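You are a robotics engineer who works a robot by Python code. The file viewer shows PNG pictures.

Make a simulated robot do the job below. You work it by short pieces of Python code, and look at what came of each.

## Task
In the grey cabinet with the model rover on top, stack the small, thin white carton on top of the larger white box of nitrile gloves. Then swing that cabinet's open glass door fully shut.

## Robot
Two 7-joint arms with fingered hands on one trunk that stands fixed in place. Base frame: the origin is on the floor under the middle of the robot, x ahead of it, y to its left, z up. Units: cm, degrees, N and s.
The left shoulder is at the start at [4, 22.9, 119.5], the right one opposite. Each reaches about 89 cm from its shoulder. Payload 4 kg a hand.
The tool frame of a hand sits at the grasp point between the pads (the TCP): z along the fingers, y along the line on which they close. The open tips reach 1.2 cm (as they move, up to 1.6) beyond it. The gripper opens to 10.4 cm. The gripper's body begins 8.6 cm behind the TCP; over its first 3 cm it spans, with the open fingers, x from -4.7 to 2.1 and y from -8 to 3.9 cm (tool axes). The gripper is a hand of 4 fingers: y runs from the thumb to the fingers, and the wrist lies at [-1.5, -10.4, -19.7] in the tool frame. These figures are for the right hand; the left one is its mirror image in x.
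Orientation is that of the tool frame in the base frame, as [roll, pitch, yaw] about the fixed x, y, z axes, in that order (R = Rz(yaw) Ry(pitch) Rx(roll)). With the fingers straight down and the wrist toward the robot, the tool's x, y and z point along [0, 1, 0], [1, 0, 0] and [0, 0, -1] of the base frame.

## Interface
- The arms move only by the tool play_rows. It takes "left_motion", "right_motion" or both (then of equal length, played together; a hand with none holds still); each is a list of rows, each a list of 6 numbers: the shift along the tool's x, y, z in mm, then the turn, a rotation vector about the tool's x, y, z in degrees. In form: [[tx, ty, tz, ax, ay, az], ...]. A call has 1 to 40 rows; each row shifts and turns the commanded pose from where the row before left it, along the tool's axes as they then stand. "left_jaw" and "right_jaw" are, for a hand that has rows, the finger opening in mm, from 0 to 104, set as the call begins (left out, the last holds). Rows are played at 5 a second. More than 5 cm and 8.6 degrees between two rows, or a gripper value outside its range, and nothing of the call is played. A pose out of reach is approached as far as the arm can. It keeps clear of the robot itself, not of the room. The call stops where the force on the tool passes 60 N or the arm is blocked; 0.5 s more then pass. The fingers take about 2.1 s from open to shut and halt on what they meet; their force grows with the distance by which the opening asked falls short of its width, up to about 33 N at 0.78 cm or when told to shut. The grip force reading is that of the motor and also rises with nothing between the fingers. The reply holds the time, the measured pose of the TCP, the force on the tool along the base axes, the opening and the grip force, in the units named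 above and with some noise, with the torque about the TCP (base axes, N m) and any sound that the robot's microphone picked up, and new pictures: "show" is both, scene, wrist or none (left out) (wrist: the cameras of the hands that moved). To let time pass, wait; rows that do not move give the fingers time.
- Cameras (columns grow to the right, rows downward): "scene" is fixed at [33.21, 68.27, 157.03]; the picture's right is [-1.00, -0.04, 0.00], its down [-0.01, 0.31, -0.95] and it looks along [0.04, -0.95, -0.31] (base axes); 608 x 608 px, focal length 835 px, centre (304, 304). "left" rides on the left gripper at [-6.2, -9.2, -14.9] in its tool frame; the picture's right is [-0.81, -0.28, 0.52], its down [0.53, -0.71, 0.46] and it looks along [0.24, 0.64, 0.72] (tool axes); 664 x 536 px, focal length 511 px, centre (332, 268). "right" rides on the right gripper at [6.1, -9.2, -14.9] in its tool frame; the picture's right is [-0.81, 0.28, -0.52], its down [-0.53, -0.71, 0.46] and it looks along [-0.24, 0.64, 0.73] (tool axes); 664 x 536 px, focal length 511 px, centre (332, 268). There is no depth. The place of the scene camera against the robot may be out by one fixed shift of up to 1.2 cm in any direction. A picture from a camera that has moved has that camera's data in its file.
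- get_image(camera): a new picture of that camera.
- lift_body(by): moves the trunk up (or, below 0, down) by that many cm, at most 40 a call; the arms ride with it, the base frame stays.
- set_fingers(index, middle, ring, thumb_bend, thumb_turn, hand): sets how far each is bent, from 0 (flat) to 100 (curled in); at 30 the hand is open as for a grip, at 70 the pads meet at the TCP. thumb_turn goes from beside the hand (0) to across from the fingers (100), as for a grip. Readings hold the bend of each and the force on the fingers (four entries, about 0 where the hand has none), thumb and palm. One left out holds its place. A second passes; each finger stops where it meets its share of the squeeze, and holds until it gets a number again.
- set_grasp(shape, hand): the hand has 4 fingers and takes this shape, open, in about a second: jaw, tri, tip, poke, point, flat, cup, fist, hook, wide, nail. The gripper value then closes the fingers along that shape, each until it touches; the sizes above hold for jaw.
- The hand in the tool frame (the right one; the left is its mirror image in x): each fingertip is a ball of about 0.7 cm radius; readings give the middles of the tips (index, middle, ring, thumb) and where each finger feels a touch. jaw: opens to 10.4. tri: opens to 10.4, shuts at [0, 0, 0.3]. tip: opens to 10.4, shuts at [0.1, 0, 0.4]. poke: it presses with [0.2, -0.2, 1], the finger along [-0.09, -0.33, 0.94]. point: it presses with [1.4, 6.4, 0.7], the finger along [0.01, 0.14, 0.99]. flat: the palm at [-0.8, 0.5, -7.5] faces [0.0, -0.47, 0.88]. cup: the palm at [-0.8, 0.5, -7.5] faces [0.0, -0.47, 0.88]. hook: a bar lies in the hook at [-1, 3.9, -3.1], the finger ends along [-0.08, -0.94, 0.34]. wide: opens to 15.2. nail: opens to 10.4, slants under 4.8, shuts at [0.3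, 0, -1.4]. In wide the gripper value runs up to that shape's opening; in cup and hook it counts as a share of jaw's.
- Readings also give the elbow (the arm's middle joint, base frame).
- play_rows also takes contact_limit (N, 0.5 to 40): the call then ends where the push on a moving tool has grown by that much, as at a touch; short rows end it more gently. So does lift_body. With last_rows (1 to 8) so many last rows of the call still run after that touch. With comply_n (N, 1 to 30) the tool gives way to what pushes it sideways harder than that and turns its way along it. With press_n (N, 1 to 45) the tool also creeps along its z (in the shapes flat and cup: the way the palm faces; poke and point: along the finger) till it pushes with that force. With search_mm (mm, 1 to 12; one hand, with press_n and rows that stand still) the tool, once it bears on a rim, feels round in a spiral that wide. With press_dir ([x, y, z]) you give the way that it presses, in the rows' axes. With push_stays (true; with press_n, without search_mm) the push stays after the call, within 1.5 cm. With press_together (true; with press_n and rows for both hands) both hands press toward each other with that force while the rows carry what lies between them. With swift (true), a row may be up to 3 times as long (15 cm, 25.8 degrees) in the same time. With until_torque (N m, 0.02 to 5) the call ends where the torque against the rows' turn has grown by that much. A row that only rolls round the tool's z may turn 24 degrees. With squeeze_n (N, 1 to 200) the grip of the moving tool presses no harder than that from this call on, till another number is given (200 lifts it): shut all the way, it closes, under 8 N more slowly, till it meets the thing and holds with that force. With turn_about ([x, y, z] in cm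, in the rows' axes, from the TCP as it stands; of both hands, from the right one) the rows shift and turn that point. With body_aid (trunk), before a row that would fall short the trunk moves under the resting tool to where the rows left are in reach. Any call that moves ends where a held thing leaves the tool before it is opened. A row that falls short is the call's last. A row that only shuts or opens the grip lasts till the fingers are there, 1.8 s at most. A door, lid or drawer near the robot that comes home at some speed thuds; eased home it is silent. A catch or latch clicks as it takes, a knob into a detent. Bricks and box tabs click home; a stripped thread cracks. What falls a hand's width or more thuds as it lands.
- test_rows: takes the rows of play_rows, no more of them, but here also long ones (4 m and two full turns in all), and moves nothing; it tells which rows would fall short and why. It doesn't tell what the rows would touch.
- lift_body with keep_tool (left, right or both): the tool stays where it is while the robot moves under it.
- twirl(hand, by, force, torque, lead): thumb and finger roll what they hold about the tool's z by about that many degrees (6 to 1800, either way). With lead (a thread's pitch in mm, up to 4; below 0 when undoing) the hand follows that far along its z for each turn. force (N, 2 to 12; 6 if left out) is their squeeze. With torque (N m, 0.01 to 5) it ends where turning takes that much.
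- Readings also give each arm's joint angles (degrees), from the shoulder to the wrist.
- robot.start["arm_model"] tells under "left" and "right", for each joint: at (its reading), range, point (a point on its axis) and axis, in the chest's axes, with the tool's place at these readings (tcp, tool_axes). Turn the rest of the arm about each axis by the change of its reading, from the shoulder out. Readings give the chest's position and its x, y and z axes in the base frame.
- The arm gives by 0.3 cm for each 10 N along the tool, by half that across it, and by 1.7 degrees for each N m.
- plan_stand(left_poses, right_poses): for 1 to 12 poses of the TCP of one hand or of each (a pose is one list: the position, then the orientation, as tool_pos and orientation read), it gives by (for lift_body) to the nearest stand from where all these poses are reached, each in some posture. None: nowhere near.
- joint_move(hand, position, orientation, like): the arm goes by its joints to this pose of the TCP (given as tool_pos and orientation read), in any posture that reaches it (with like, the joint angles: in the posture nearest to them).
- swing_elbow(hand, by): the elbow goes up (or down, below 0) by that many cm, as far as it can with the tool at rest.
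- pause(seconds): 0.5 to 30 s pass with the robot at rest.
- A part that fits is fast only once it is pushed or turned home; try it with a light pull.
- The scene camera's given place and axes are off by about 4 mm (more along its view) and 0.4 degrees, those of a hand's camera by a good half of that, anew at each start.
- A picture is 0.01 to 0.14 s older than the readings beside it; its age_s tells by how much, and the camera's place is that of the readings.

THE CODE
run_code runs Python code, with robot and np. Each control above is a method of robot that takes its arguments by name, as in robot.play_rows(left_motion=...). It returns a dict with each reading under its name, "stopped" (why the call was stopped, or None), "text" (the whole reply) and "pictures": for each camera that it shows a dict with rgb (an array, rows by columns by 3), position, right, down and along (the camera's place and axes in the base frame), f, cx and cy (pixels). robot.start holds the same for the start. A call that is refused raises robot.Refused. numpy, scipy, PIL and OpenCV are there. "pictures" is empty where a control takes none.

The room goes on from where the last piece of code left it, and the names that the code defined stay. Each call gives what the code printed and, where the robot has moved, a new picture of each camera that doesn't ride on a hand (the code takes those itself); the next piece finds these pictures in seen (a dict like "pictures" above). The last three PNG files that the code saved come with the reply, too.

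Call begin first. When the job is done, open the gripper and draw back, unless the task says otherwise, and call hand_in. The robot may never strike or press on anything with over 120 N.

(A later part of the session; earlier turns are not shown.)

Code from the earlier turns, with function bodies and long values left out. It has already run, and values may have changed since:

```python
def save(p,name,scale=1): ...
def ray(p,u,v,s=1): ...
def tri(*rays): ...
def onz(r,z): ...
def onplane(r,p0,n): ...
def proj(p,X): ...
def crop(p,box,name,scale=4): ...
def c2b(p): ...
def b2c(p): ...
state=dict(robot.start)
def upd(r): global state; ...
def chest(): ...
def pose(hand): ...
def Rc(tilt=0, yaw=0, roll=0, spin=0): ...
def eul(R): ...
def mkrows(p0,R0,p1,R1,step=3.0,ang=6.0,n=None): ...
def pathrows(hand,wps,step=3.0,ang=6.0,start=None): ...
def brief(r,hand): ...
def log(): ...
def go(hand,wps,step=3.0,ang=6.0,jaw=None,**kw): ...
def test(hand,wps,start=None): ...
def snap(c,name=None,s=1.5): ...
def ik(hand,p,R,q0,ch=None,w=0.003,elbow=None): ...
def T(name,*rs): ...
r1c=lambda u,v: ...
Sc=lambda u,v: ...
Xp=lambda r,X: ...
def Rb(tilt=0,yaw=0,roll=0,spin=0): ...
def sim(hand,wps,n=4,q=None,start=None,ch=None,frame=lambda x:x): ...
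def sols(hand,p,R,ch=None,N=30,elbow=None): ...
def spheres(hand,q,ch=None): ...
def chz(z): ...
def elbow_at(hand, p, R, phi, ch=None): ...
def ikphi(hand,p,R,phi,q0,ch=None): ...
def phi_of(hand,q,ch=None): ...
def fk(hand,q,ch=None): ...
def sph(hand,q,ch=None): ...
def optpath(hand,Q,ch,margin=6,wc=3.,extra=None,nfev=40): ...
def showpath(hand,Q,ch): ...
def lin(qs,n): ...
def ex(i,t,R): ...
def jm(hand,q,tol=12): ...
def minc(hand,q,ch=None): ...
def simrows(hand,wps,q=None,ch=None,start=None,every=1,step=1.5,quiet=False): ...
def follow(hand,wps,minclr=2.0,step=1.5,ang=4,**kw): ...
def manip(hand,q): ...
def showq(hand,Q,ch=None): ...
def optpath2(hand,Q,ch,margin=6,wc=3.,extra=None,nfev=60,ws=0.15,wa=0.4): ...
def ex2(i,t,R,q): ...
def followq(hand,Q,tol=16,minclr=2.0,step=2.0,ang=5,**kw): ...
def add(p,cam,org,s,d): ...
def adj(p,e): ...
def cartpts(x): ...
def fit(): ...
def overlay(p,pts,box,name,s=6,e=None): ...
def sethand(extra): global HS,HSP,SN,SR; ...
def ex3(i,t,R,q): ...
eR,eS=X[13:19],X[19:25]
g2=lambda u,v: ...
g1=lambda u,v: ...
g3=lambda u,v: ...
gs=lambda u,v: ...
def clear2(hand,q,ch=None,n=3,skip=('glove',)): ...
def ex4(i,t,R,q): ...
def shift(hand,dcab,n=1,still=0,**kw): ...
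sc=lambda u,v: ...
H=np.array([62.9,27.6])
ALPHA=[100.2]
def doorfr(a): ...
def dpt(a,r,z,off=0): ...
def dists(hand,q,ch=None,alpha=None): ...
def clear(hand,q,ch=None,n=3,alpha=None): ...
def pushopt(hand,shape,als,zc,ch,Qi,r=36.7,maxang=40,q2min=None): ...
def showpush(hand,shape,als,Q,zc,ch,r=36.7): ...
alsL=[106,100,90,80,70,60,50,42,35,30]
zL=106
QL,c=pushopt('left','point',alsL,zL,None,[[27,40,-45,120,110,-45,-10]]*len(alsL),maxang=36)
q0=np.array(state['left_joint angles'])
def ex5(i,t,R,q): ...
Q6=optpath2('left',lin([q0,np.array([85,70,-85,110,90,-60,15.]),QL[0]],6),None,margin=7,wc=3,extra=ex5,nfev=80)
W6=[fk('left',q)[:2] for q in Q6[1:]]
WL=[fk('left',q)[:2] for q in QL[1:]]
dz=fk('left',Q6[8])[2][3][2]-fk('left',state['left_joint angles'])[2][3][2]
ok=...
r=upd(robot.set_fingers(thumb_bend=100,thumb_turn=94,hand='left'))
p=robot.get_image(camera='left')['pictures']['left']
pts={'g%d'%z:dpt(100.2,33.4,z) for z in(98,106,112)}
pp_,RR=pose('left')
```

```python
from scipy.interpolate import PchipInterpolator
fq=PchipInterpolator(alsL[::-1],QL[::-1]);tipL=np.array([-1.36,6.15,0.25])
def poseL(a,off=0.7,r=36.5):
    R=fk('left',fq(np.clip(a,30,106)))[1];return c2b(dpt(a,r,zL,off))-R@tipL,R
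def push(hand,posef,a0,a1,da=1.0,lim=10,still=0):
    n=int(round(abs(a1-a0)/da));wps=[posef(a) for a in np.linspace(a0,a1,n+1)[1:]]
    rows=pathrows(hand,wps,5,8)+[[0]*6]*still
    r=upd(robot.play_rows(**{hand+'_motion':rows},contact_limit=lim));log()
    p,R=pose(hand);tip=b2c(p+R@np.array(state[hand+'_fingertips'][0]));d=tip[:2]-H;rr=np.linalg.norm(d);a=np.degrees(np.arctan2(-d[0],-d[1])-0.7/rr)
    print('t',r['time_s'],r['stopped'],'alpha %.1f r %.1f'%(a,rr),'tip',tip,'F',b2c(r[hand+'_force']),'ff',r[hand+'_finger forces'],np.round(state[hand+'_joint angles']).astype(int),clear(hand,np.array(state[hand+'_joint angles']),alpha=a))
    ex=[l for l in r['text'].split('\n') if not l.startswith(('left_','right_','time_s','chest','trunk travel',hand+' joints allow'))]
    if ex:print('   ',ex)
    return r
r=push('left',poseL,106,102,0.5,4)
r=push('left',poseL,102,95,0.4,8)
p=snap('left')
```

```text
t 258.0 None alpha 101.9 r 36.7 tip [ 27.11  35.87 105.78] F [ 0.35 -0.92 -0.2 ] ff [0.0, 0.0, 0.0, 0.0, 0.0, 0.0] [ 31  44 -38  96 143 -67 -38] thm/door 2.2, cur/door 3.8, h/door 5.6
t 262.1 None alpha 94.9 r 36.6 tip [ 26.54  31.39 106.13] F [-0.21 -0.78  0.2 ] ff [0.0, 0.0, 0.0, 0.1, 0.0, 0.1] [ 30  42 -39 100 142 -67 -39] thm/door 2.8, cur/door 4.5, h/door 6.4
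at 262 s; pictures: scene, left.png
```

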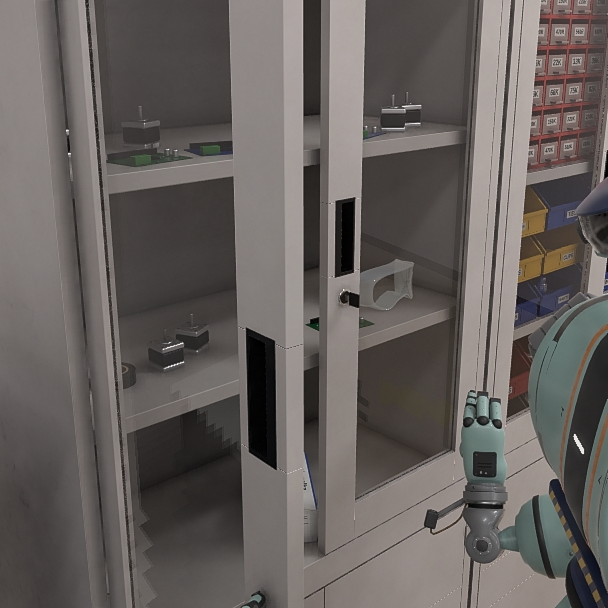

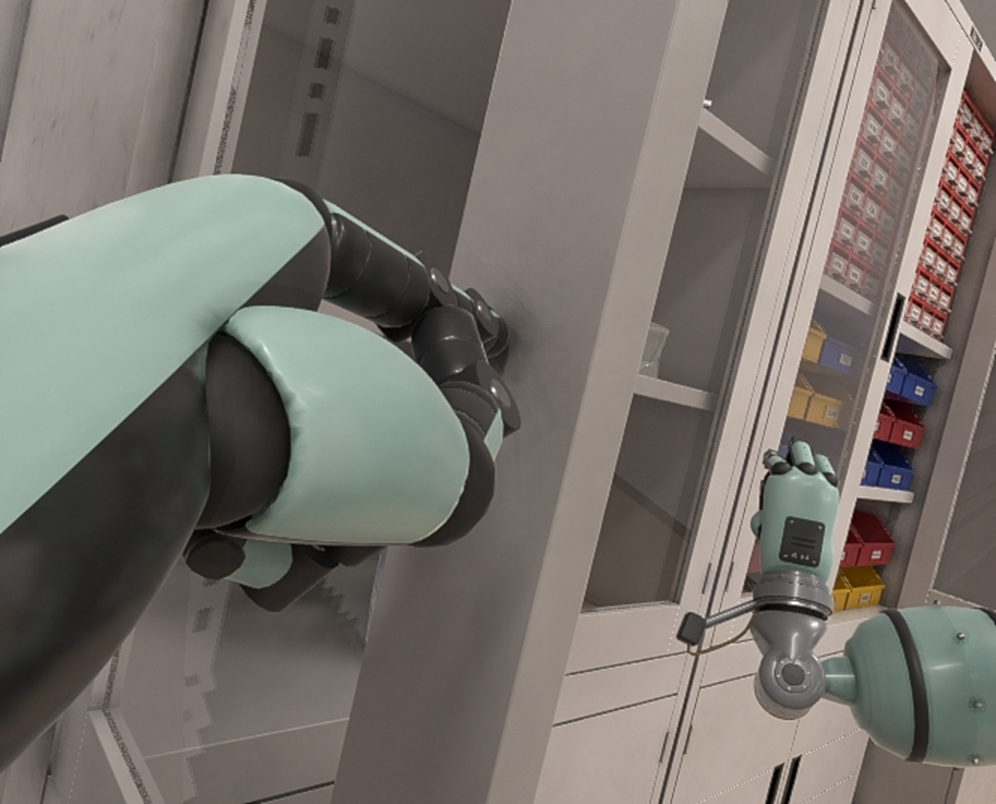

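```python
r=push('left',poseL,95,78,0.7,8)
if not r['stopped']: r=push('left',poseL,78,60,0.7,8)
p=snap('left')
```

```text
t 267.3 None alpha 78.1 r 36.5 tip [ 27.09  20.8  105.92] F [0.07 0.64 0.2 ] ff [0.1, 0.0, 0.0, 0.1, 0.1, 0.0] [ 27  33 -44 106 136 -63 -42] thm/door 3.5, cur/door 4.6, h/door 6.7
t 273.0 None alpha 60.2 r 36.4 tip [ 30.99  10.11 105.99] F [-0.49 -0.07  1.3 ] ff [0.1, 0.0, 0.0, 0.0, 0.1, 0.2] [ 27  22 -53 108 126 -52 -46] thm/door 3.7, cur/door 3.9, h/door 5.9
at 273 s; pictures: scene, left.png
```

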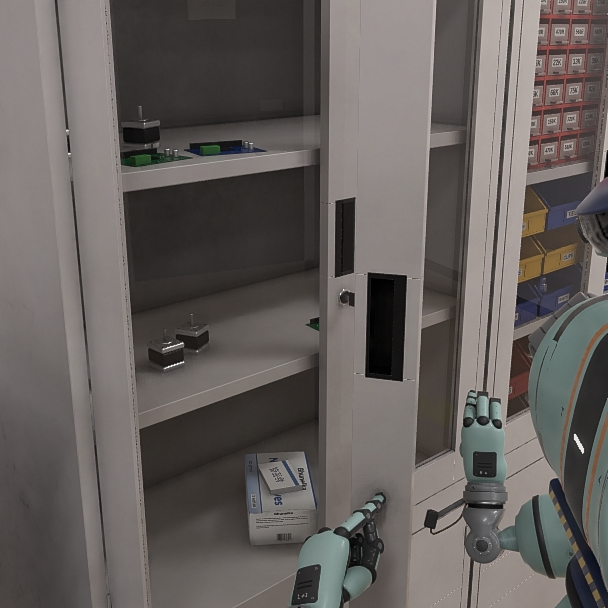

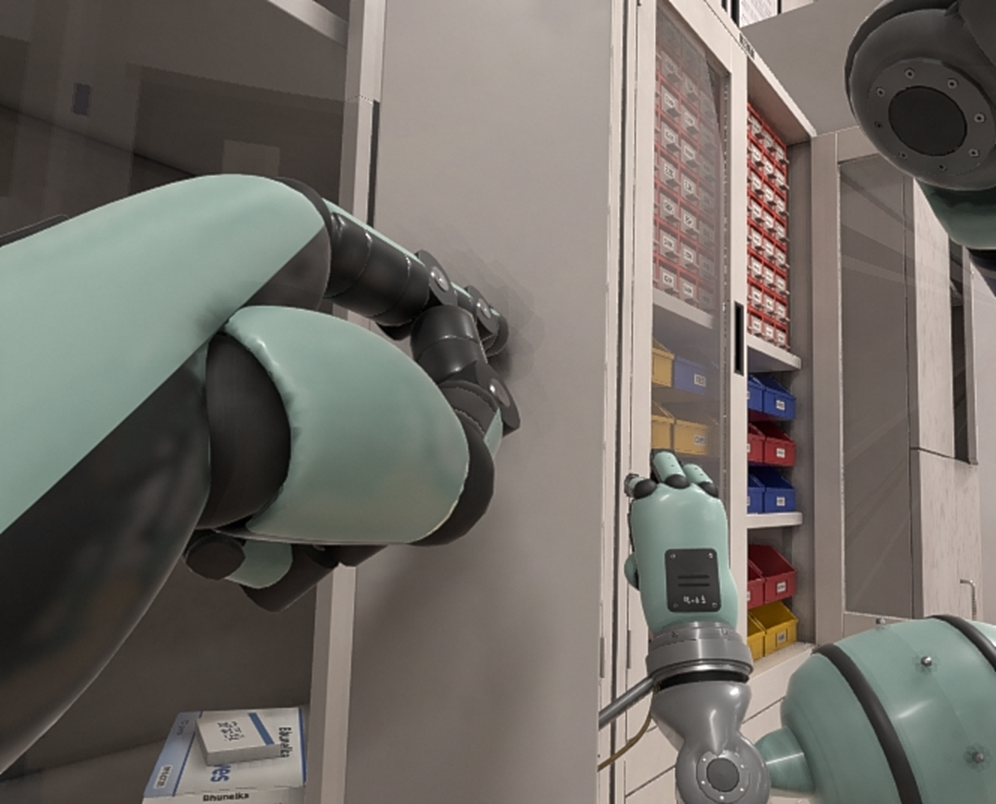

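```python
r=push('left',poseL,60,44,0.7,8)
if not r['stopped']: r=push('left',poseL,44,30,0.7,8)
p=snap('left')
test('left',[poseL(a) for a in [28,26,24,22,20,15]])
```

```text
t 278.0 None alpha 43.7 r 36.2 tip [ 37.35   1.91 106.14] F [1.27 0.   1.  ] ff [0.0, 0.0, 0.0, 0.0, 0.0, 0.0] [ 28   9 -60 104 114 -41 -49] cur/door 3.2, thm/door 3.7, h/door 5.1
t 282.4 None alpha 30.2 r 36.6 tip [ 43.9   -3.67 105.84] F [ 0.07  0.07 -0.1 ] ff [0.0, 0.1, 0.1, 0.1, 0.0, 0.0] [ 31   0 -66  98  99 -27 -48] cur/door 2.7, thm/door 3.6, h/door 4.6
every row is in reach
left fingertips at the last pose, as now bent (base frame): [[32.1, -42.6, 106.1], [35.0, -34.5, 102.4], [36.5, -34.1, 102.0], [32.6, -38.5, 105.3]]
at 282 s; pictures: scene, left.png
```

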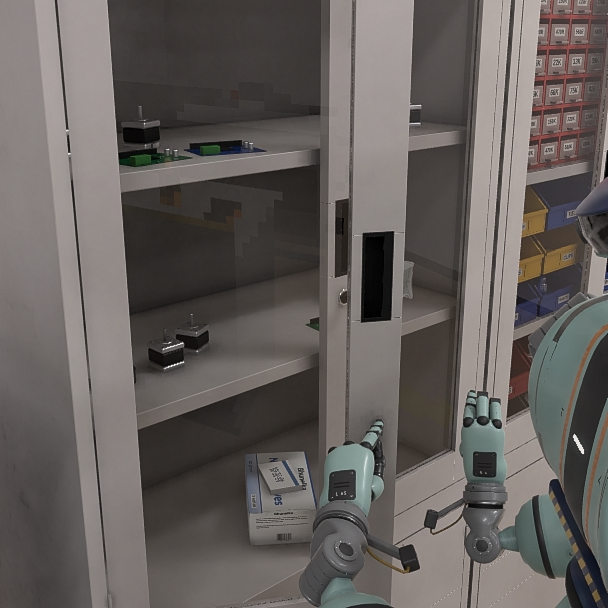

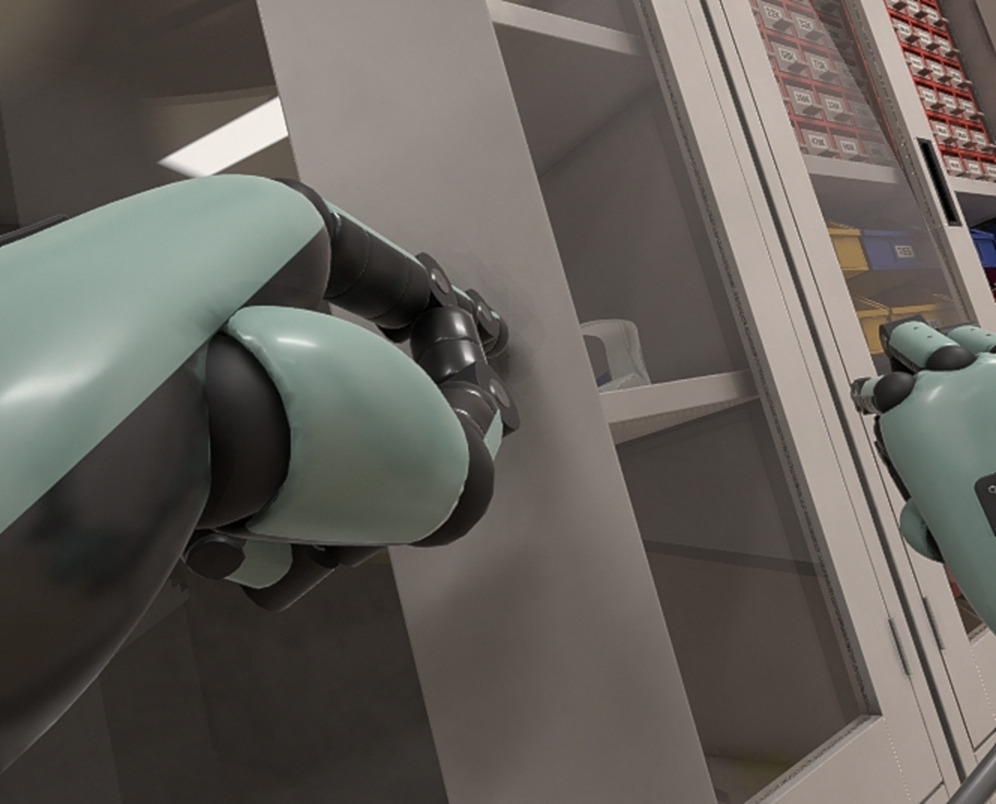

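```python
r=push('left',poseL,30,24,0.5,8)
ALPHA[0]=24
wps=[poseL(a) for a in [28,35,42,50,60,70,80,90,100]]
ok=follow('left',wps[:1],minclr=1,step=1,ang=3,contact_limit=5)
ok=follow('left',wps[1:],minclr=1,step=2,ang=5)
```

```text
t 285.2 None alpha 23.9 r 36.4 tip [ 47.5   -5.39 105.95] F [-0.42  0.71 -0.6 ] ff [0.0, 0.0, 0.0, 0.0, 0.1, 0.0] [ 41  -3 -75  89 120 -18 -62] cur/door 2.1, thm/door 3.5, h/door 4.0
t 286.6 None [ 43   2 -78  95 123 -15 -62] phi 47 tcp [ 43.3  -1.7 100.8] err 0.3 F [-0.3, 0.0, -0.3] cur/door 4.7, thm/door 6.1, h/door 6.5
t 287.8 None [ 40   7 -75 100 126 -21 -62] phi 46 tcp [ 39.5   0.4 100.4] err 0.1 F [1.0, -0.4, -0.6] cur/door 8.5, thm/door 10.3, h/door 10.3
t 288.8 None [ 39  13 -73 104 131 -27 -61] phi 48 tcp [ 35.7   3.3 100.6] err 0.3 F [-0.5, 0.2, 0.9] cam/self 10.1, fa/self 11.8, cur/door 12.7
t 289.8 None [ 38  19 -69 106 135 -36 -58] phi 49 tcp [ 32.3   6.9 100.6] err 0.1 F [0.3, -0.8, -0.5] cam/self 11.7, fa/self 13.8, th/self 15.2
t 291.1 None [ 38  27 -66 107 142 -44 -58] phi 54 tcp [ 28.6  12.3 100.4] err 0.3 F [-0.1, -0.8, 0.7] thm/self 14.5, cam/self 14.8, th/self 15.2
t 292.4 None [ 36  34 -60 108 144 -52 -53] phi 57 tcp [ 25.6  17.9 100.8] err 0.1 F [0.1, -0.3, 0.1] thm/self 15.6, th/self 17.0, cur/self 18.0
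t 293.8 None [ 34  39 -53 106 145 -59 -48] phi 60 tcp [ 23.7  24.  101.2] err 0.2 F [-0.3, -0.8, 0.7] thm/self 18.9, th/self 20.7, cur/self 20.9
t 294.9 None [ 33  44 -47 102 146 -63 -44] phi 62 tcp [ 22.4  30.3 101.5] err 0.3 F [-0.3, -0.1, -0.5] ua/self 23.1, thm/self 23.2, th/self 25.1
t 296.0 None [ 33  45 -42  97 145 -65 -40] phi 62 tcp [ 23.   36.2 101.4] err 0.2 F [0.7, -0.1, 0.5] ua/self 23.5, thm/self 28.3, wr/red 29.0
at 296 s; pictures: scene
```

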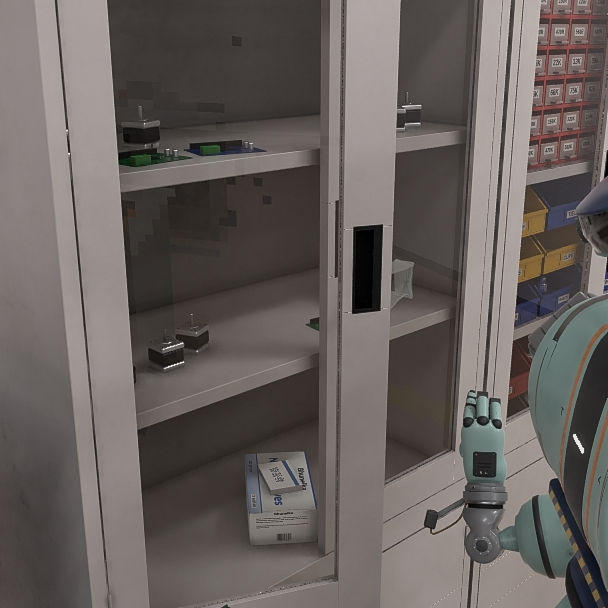

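```python
sethand([]);print(state['right_fingertips'],state['right_bend'])
S5=robot.get_image(camera='scene')['pictures']['scene']
p=b2c(onz(ray(adj(S5,eS),391,225),132.15));d=p[:2]-H;print(p,np.linalg.norm(d),np.degrees(np.arctan2(-d[0],-d[1])))
alsR=[32,24,16,8,0];zR=105
QR,c=pushopt('right','poke',alsR,zR,None,[[-24,23,-12,119,42,94,-84]]*5,maxang=12);print(c);showpush('right','poke',alsR,QR,zR,None)
q0=np.array(state['right_joint angles'])
Q7=optpath2('right',lin([q0,np.array([-45,15,-5,125,40,95,-85.]),QR[0]],4),None,margin=7,wc=4,nfev=80);showq('right',Q7)
W7=[fk('right',q)[:2] for q in Q7[1:]];simrows('right',W7);test('right',W7+[fk('right',q)[:2] for q in QR[1:]])
```

```text
[[0.17, -0.1, 0.3], [-0.91, -0.36, -4.76], [-2.47, -0.72, -5.54], [0.6, -0.3, -4.08]] [71.0, 93.0, 95.0, 100.0, 100.0]
[ 47.19  -8.84 132.15] 39.680540597447475 23.32573750453235
3.5054982740243372
a 32 [-19  11 -16 113  35 105 -67] err 0.0 ang 12 sv 0.56 wr [ 27. -19.  87.] el [ -3. -29.  89.] thm/door 2.7, cur/door 3.0, th/door 4.1
a 24 [-19  15 -10 112  41 103 -64] err 0.0 ang 7 sv 0.55 wr [ 28. -24.  87.] el [ -3. -31.  90.] thm/door 2.5, cur/door 3.2, th/door 3.8
a 16 [-18  20  -6 110  48 100 -60] err 0.0 ang 7 sv 0.52 wr [ 29. -29.  87.] el [ -2. -34.  90.] thm/door 2.3, cur/door 3.4, th/door 3.6
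a 8 [-17  24  -2 107  54  95 -56] err 0.0 ang 9 sv 0.49 wr [ 30. -33.  87.] el [ -1. -37.  91.] thm/door 2.2, cur/door 3.5, th/door 3.6
a 0 [-15  28   0 104  61  90 -52] err 0.0 ang 12 sv 0.46 wr [ 31. -37.  87.] el [  0. -39.  92.] thm/cab 2.0, thm/door 2.2, cur/cab 3.4
[-46  13  18 115  52 101 -79] sv 0.54 phi 65 tcp [ 46. -28. 102.] wr [ 36. -18.  85.] el [ 11. -34.  97.] cam/door 4.7, wr/door 8.5, h/door 10.2
[-48  13  13 113  49 103 -77] sv 0.54 phi 73 tcp [ 44. -26. 100.] wr [ 32. -18.  83.] el [  9. -34.  98.] cam/door 5.9, wr/door 11.2, h/door 11.4
[-48  13   8 112  45 104 -76] sv 0.55 phi 74 tcp [ 42. -23.  99.] wr [ 30. -17.  82.] el [  9. -34.  98.] cam/door 6.6, fa/self 10.7, th/door 11.0
[-47  13   3 112  41 106 -74] sv 0.55 phi 66 tcp [ 42. -20.  99.] wr [ 29. -14.  81.] el [ 10. -34.  97.] cam/door 7.2, thm/door 9.3, fa/self 9.4
[-43  14  -1 112  38 107 -73] sv 0.56 phi 49 tcp [ 41. -17.  99.] wr [ 29. -11.  81.] el [ 11. -33.  96.] thm/door 7.4, fa/self 8.2, th/door 8.2
[-38  15  -5 113  36 107 -71] sv 0.57 phi 33 tcp [ 41. -13. 100.] wr [29. -8. 82.] el [ 13. -31.  94.] thm/door 6.3, fa/self 7.1, th/door 7.4
[-32  15  -9 113  34 107 -69] sv 0.57 phi 22 tcp [ 41. -10. 101.] wr [31. -3. 83.] el [ 15. -29.  92.] thm/door 6.0, fa/self 6.4, th/door 7.1
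[-25  14 -12 113  34 106 -68] sv 0.57 phi 16 tcp [ 42.  -7. 103.] wr [32.  1. 85.] el [ 17. -26.  91.] fa/self 5.8, thm/door 6.4, cur/door 7.4
[-19  11 -16 113  35 105 -67] sv 0.56 phi 9 tcp [ 43.  -3. 104.] wr [32.  6. 87.] el [ 18. -22.  89.] fa/self 4.6, thm/door 7.6, cur/door 8.3
[-48  12  14 113  48 102 -77] e 0.0 phi 72 tcp [ 44. -26. 100.] wr [ 32. -18.  83.] el [  9. -34.  98.] cam/door 5.9, wr/door 11.2, h/door 11.4 min 4.9
[-48  11   9 112  44 103 -75] e 0.0 phi 72 tcp [ 42. -23.  99.] wr [ 30. -17.  82.] el [  9. -34.  98.] cam/door 6.6, fa/self 10.4, th/door 11.0 min 6.0
[-46  11   5 112  40 104 -72] e 0.0 phi 63 tcp [ 42. -20.  99.] wr [ 29. -14.  81.] el [  9. -33.  97.] cam/door 7.2, fa/self 8.9, thm/door 9.3 min 6.7
[-43  11   1 112  37 105 -70] e 0.0 phi 46 tcp [ 41. -17.  99.] wr [ 29. -11.  81.] el [ 10. -32.  96.] fa/self 7.4, thm/door 7.4, th/door 8.2 min 7.4
[-39  11  -3 113  34 105 -68] e 0.0 phi 28 tcp [ 41. -13. 100.] wr [29. -8. 82.] el [ 11. -30.  94.] fa/self 6.2, thm/door 6.3, th/door 7.4 min 6.2
[-33  11  -6 113  33 105 -66] e 0.0 phi 17 tcp [ 41. -10. 101.] wr [31. -3. 83.] el [ 13. -28.  92.] fa/self 5.3, thm/door 6.0, th/door 7.1 min 5.3
[-26  10  -9 113  32 104 -64] e 0.0 phi 11 tcp [ 42.  -7. 103.] wr [32.  1. 85.] el [ 15. -25.  90.] fa/self 4.7, thm/door 6.4, cur/door 7.4 min 4.7
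[-20   7 -13 113  33 103 -63] e 0.0 phi 3 tcp [ 43.  -3. 104.] wr [32.  6. 87.] el [ 16. -21.  89.] fa/self 3.4, el/self 6.8, thm/door 7.6 min 3.4
every row is in reach
right fingertips at the last pose, as now bent (base frame): [[37.8, -50.5, 104.7], [34.7, -47.3, 102.2], [33.2, -47.6, 101.2], [36.0, -46.8, 102.9]]
at 296 s; pictures: scene
```

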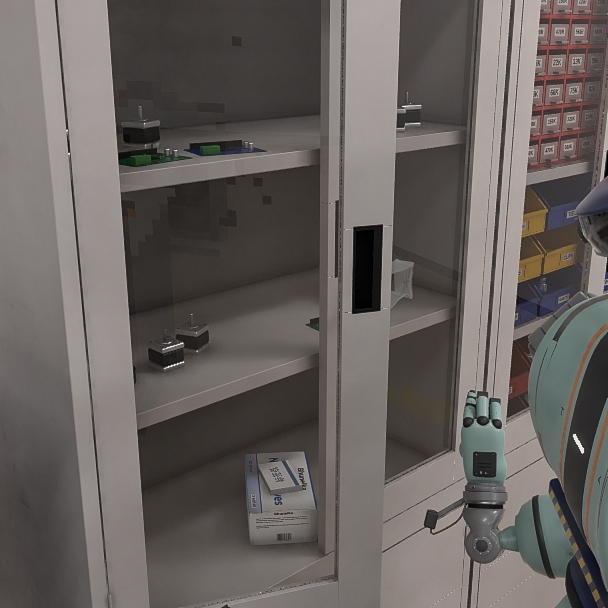

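```python
fqR=PchipInterpolator(alsR[::-1],QR[::-1]);tipR=np.array([0.17,-0.1,0.3])
def poseR(a,off=0.7,r=36.5):
    R=fk('right',fqR(np.clip(a,0,32)))[1];return c2b(dpt(a,r,zR,off))-R@tipR,R
ok=follow('right',W7[:-1]+[poseR(29)],minclr=3,step=1.5,ang=4,contact_limit=5)
if ok:
    r=push('right',poseR,29,18,0.5,6)
    if not r['stopped']: r=push('right',poseR,18,6,0.5,6)
p=snap('right')
```

```text
t 297.8 None [-48  12  14 114  48 101 -77] phi 71 tcp [ 44.1 -26.  100.2] err 0.2 F [0.7, 1.0, -0.7] cam/door 5.8, wr/door 11.1, h/door 11.4
t 299.7 None [-48  11   9 112  44 103 -75] phi 73 tcp [ 42.2 -23.3  98.8] err 0.3 F [0.3, 0.6, -0.6] cam/door 6.8, fa/self 10.3, th/door 11.1
t 301.4 None [-46  11   5 112  40 104 -72] phi 62 tcp [ 41.7 -20.   98.8] err 0.2 F [-0.8, -0.1, 0.1] cam/door 7.1, fa/self 8.9, thm/door 9.1
t 303.3 None [-43  12   0 112  37 105 -70] phi 46 tcp [ 41.1 -16.5  99. ] err 0.2 F [0.2, 0.2, 0.0] thm/door 7.3, fa/self 7.6, th/door 8.1
t 305.2 None [-39  11  -3 113  34 105 -68] phi 28 tcp [ 40.7 -13.2 100.1] err 0.2 F [0.0, -0.6, 0.1] fa/self 6.2, thm/door 6.3, th/door 7.4
t 307.1 None [-32  12  -6 113  33 105 -66] phi 18 tcp [ 41.4  -9.6 101.5] err 0.1 F [0.3, 0.0, -0.8] fa/self 5.5, thm/door 5.9, th/door 7.0
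t 309.0 None [-26  10  -9 114  32 103 -65] phi 11 tcp [ 42.3  -6.5 103.3] err 0.2 F [-0.4, 1.0, -0.6] fa/self 4.6, thm/door 6.6, cur/door 7.6
t 310.8 None [-20   9 -11 114  36 102 -63] phi 8 tcp [ 44.2  -4.  104.6] err 0.2 F [-0.5, 0.0, 0.1] fa/self 5.1, thm/door 5.8, cur/door 6.5
t 315.7 None alpha 17.7 r 36.5 tip [ 51.13  -6.92 104.97] F [0.64 0.78 0.3 ] ff [0.1, 0.0, 0.0, 0.0, 0.1, 0.1] [-18  15  -4 112  44  97 -59] thm/door 2.5, cur/door 3.5, th/door 3.8
t 320.9 None alpha 5.8 r 36.5 tip [ 58.5   -8.65 104.99] F [0.28 0.42 0.  ] ff [0.0, 0.0, 0.1, 0.1, 0.1, 0.0] [-17  23   1 108  54  91 -54] thm/door 2.3, cur/door 3.6, th/door 3.6
at 321 s; pictures: scene, right.png
```

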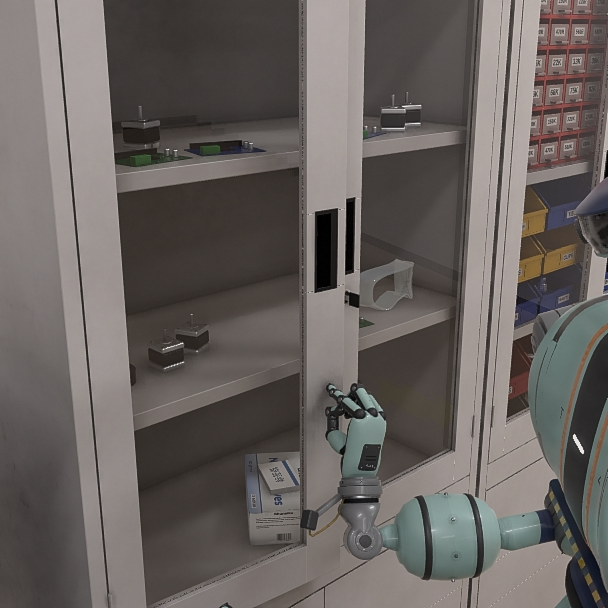

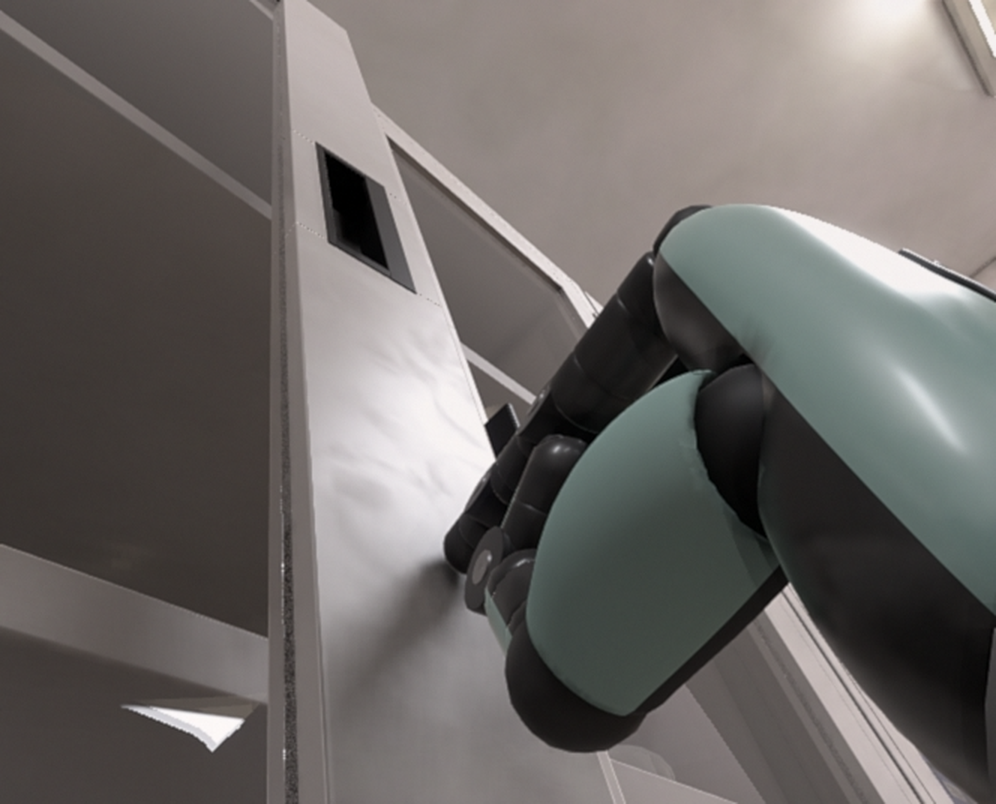

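```python
r=push('right',poseR,5.8,-1.4,0.2,6)
r2_=upd(robot.pause(seconds=0.6));print(b2c(r2_['right_mean force']),r2_['right_finger forces'],r2_.get('right_touch'),r2_['right_fingertips'][0])
p=snap('right')
```

```text
t 328.5 stopped in row 35 (right hand): the force on the tool changed by as much as was asked; the commanded pose now lies on the row's line, as far along as the tool got alpha -0.2 r 36.3 tip [ 62.33  -8.66 105.36] F [-0.71  0.85 -0.4 ] ff [0.8, 0.1, 0.1, 0.0, 0.0, 0.0] [-15  25   3 105  58  86 -52] thm/cab 1.8, thm/door 2.1, cur/cab 3.2
    ['heard: click', "stopped in row 35 (right hand): the force on the tool changed by as much as was asked; the commanded pose now lies on the row's line, as far along as the tool got"]
[-0.76  0.29  0.24] [0.8, 0.1, 0.0, 0.0, 0.1, 0.1] [[0.28, -0.12, 0.77], None, None, None] [0.22, 0.0, 0.3]
at 329 s; pictures: scene, right.png
```

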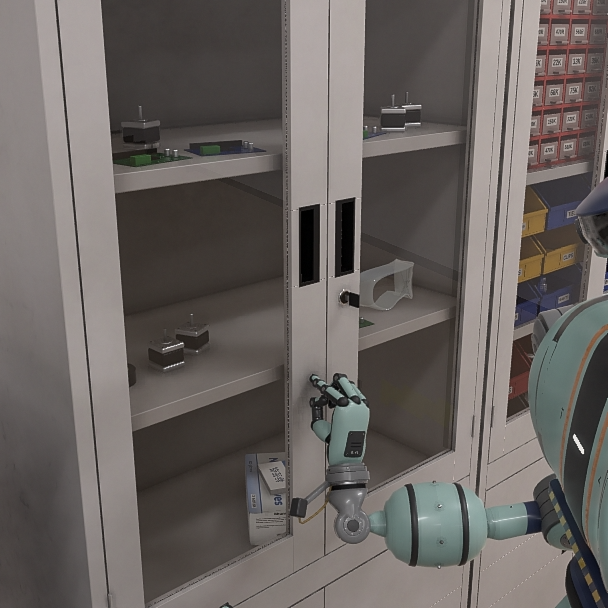

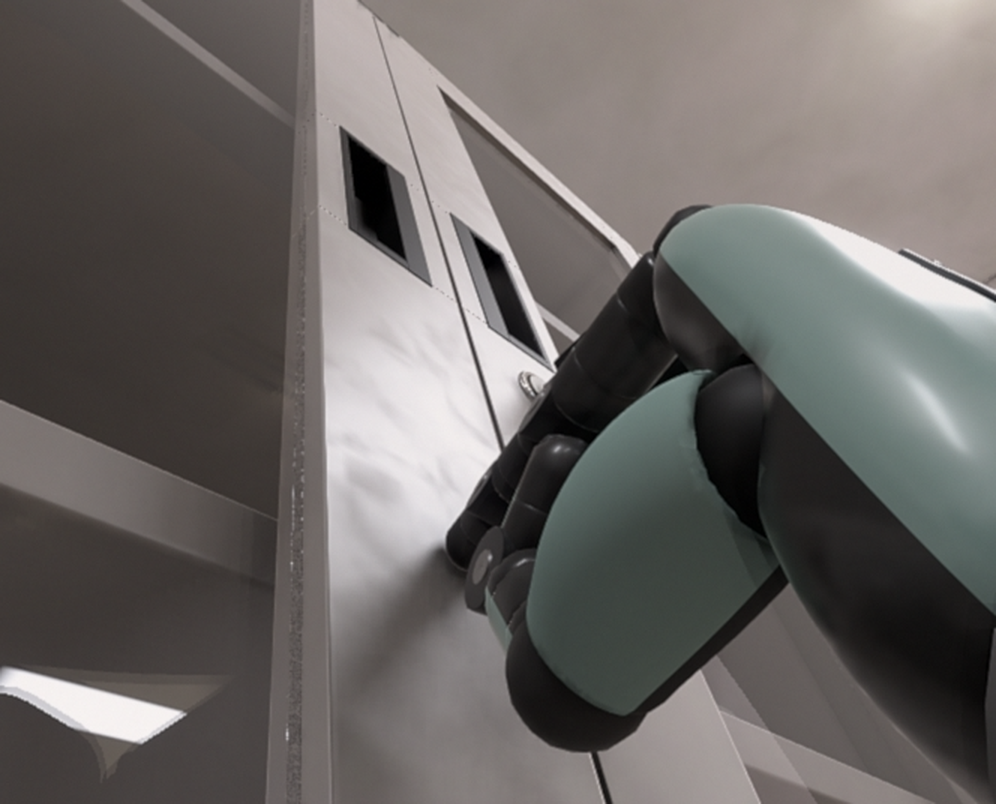

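```python
ALPHA[0]=0
p0,R0=pose('right')
ok=follow('right',[(p0+c2b([-4,0,0]),R0),(p0+c2b([-14,-5,0]),R0)],minclr=1,step=1.2,ang=3,contact_limit=6)
print(clear('right',np.array(state['right_joint angles'])),'|',clear('left',np.array(state['left_joint angles'])))
r=upd(robot.set_grasp(shape='jaw',hand='right'));r=upd(robot.set_grasp(shape='jaw',hand='left'))
r=upd(robot.pause(seconds=3));print(r['text'])
S6=robot.get_image(camera='scene')['pictures']['scene'];save(S6,'scene_end.png',2)
snap('right');snap('left')
```

```text
t 331.0 None [-20  23   2 110  56  87 -54] phi 38 tcp [ 58.3  -9.1 105.2] err 0.4 F [0.5, 0.2, 0.6] thm/cab 5.8, thm/door 6.0, cur/cab 7.2
t 336.0 None [-38  20   2 123  50  95 -53] phi 44 tcp [ 47.9 -13.7 105. ] err 0.2 F [1.4, 0.3, -0.6] fa/self 11.0, wr/self 15.2, ua/self 15.9
fa/self 11.0, wr/self 15.2, ua/self 15.9 | ua/self 23.4, thm/self 28.2, wr/red 28.9
time_s: 340.9
left_tool_pos: [41.75, 9.3, 101.43]
left_orientation: [122.4, 46.8, -12.2]
left_force: [-0.7, 0.4, 0.0]
left_mean force: [-0.1, 0.0, 0.04]
left_wrist_torque: [-0.01, -0.01, 0.02]
left_opening: 9.68
left_gripper_force: 0.0
left_shape: jaw
left_bend: [31.0, 30.0, 30.0, 35.0, 97.0]
left_finger forces: [0.0, 0.1, 0.0, 0.0, 0.0, 0.0]
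left_fingertips: [[-0.58, 5.65, 0.29], [1.05, 5.92, 0.4], [2.72, 6.03, -0.03], [0.11, -5.9, 0.13]]
left_joint angles: [32.6, 45.3, -41.6, 97.1, 145.1, -65.1, -40.2]
left_elbow: [19.72, 45.87, 101.79]
right_tool_pos: [24.2, -43.59, 105.05]
right_orientation: [66.5, -16.6, 38.2]
right_force: [-0.4, 0.1, 0.0]
right_mean force: [0.01, 0.04, -0.02]
right_wrist_torque: [-0.02, -0.03, -0.04]
right_opening: 9.54
right_gripper_force: 0.0
right_shape: jaw
right_bend: [31.0, 30.0, 30.0, 34.0, 97.0]
right_finger forces: [0.1, 0.1, 0.1, 0.0, 0.1, 0.1]
right_fingertips: [[0.66, 5.96, 0.27], [-1.07, 5.92, 0.37], [-2.67, 5.96, -0.03], [-0.04, -5.85, 0.1]]
right_joint angles: [-38.0, 19.8, 1.6, 122.7, 50.1, 94.8, -53.2]
right_elbow: [-13.77, -34.53, 94.63]
trunk travel left (down, up): [-42.4, 8.3]
chest position: [1.57, 0.03, 121.93]
chest axes: [[0.9999, 0.0, -0.0132], [0.0, 1.0, 0.0], [0.0132, 0.0, 0.9999]]
at 342 s; pictures: scene, scene_end.png, right.png, left.png
```

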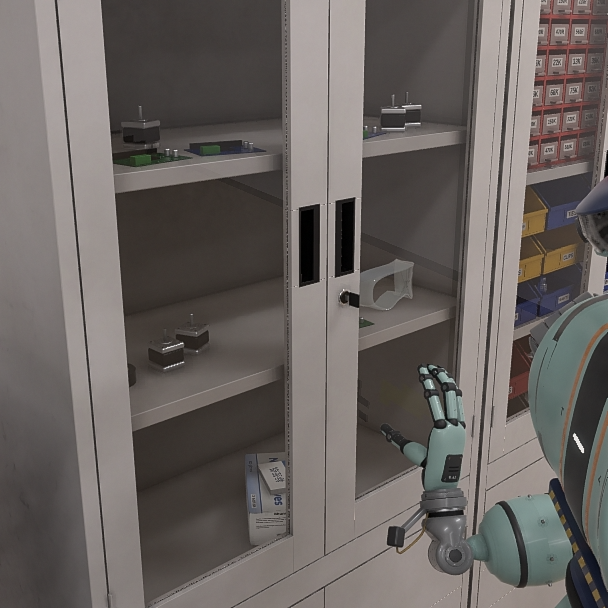

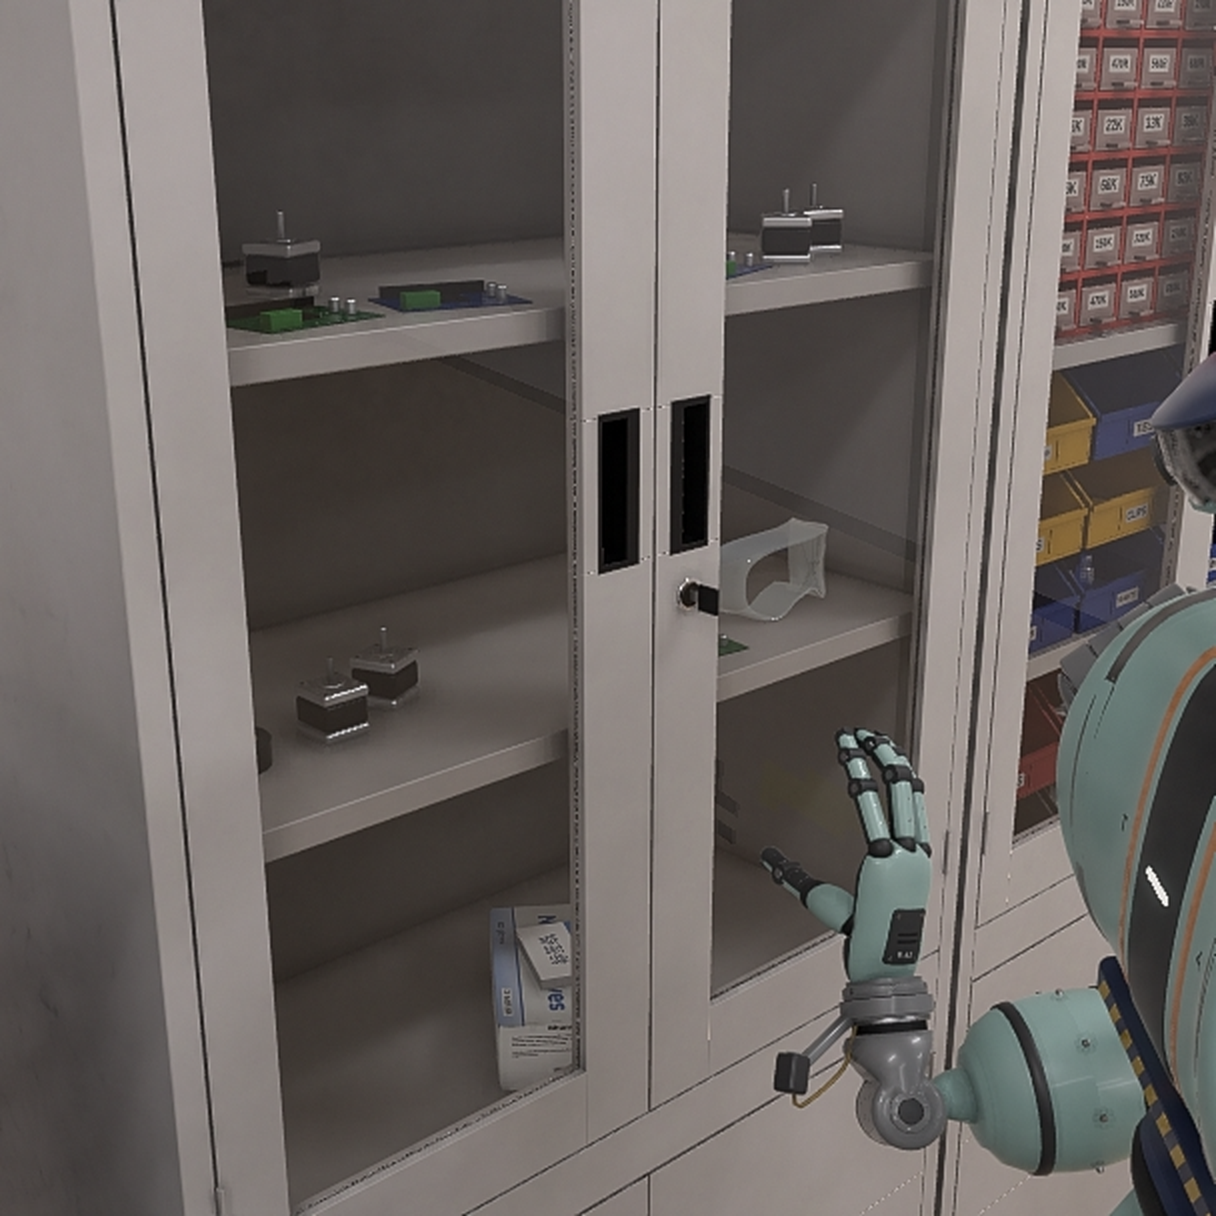

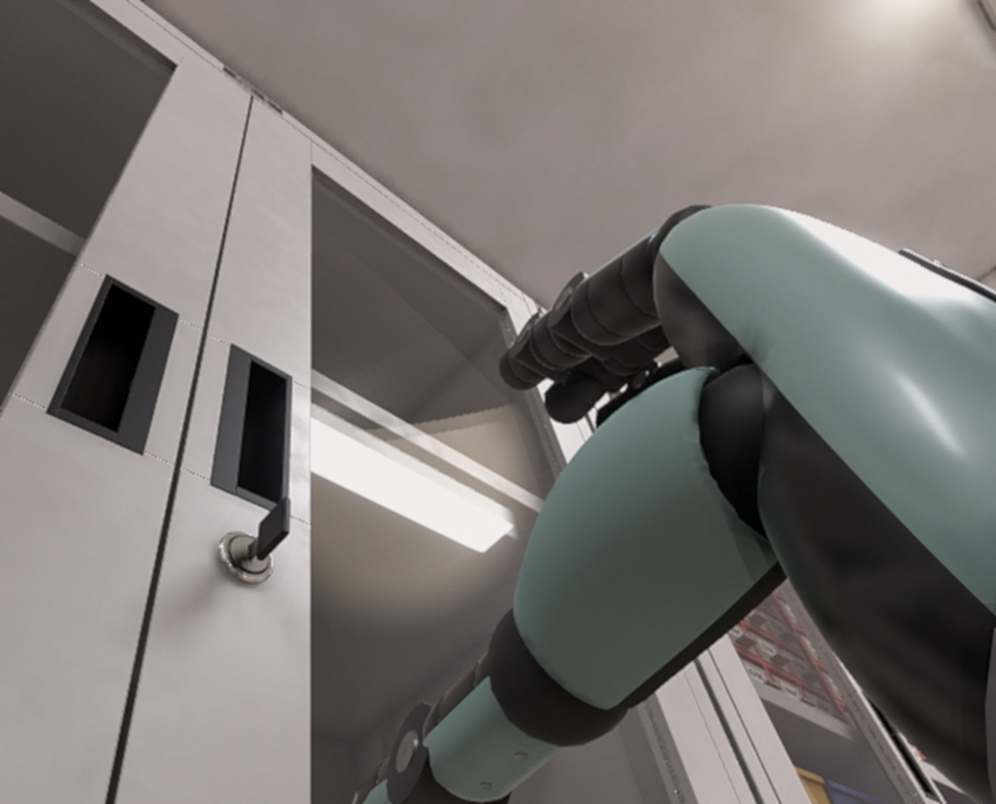

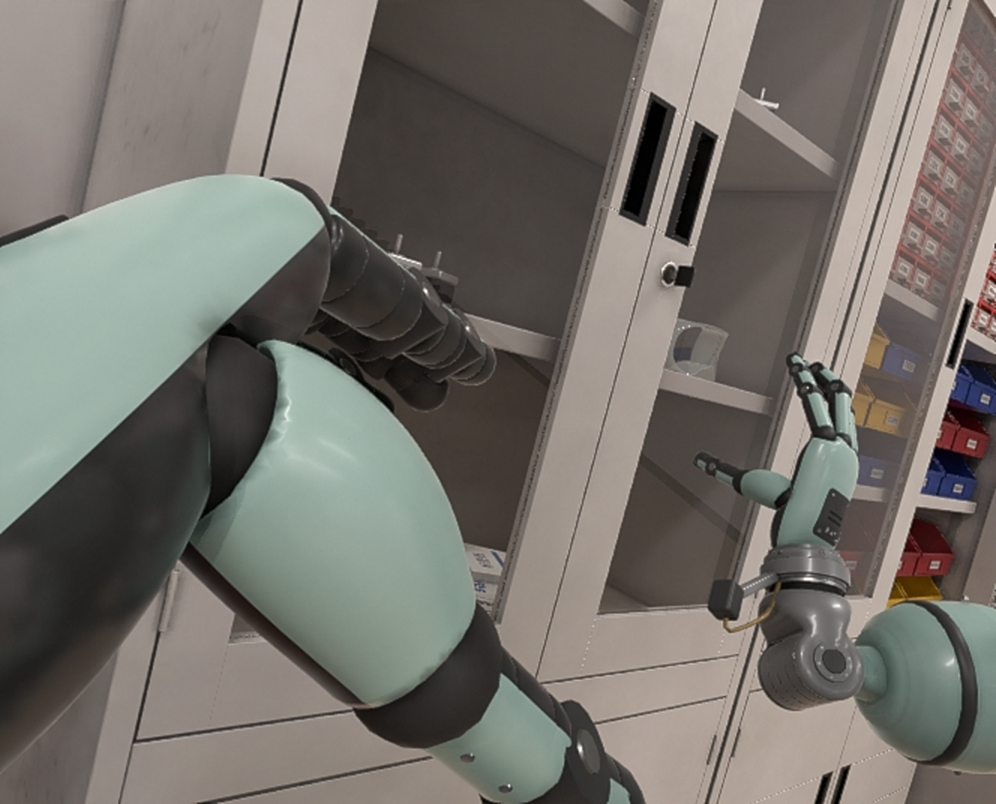

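Request:
hand_in()

```text
Handed in.
```

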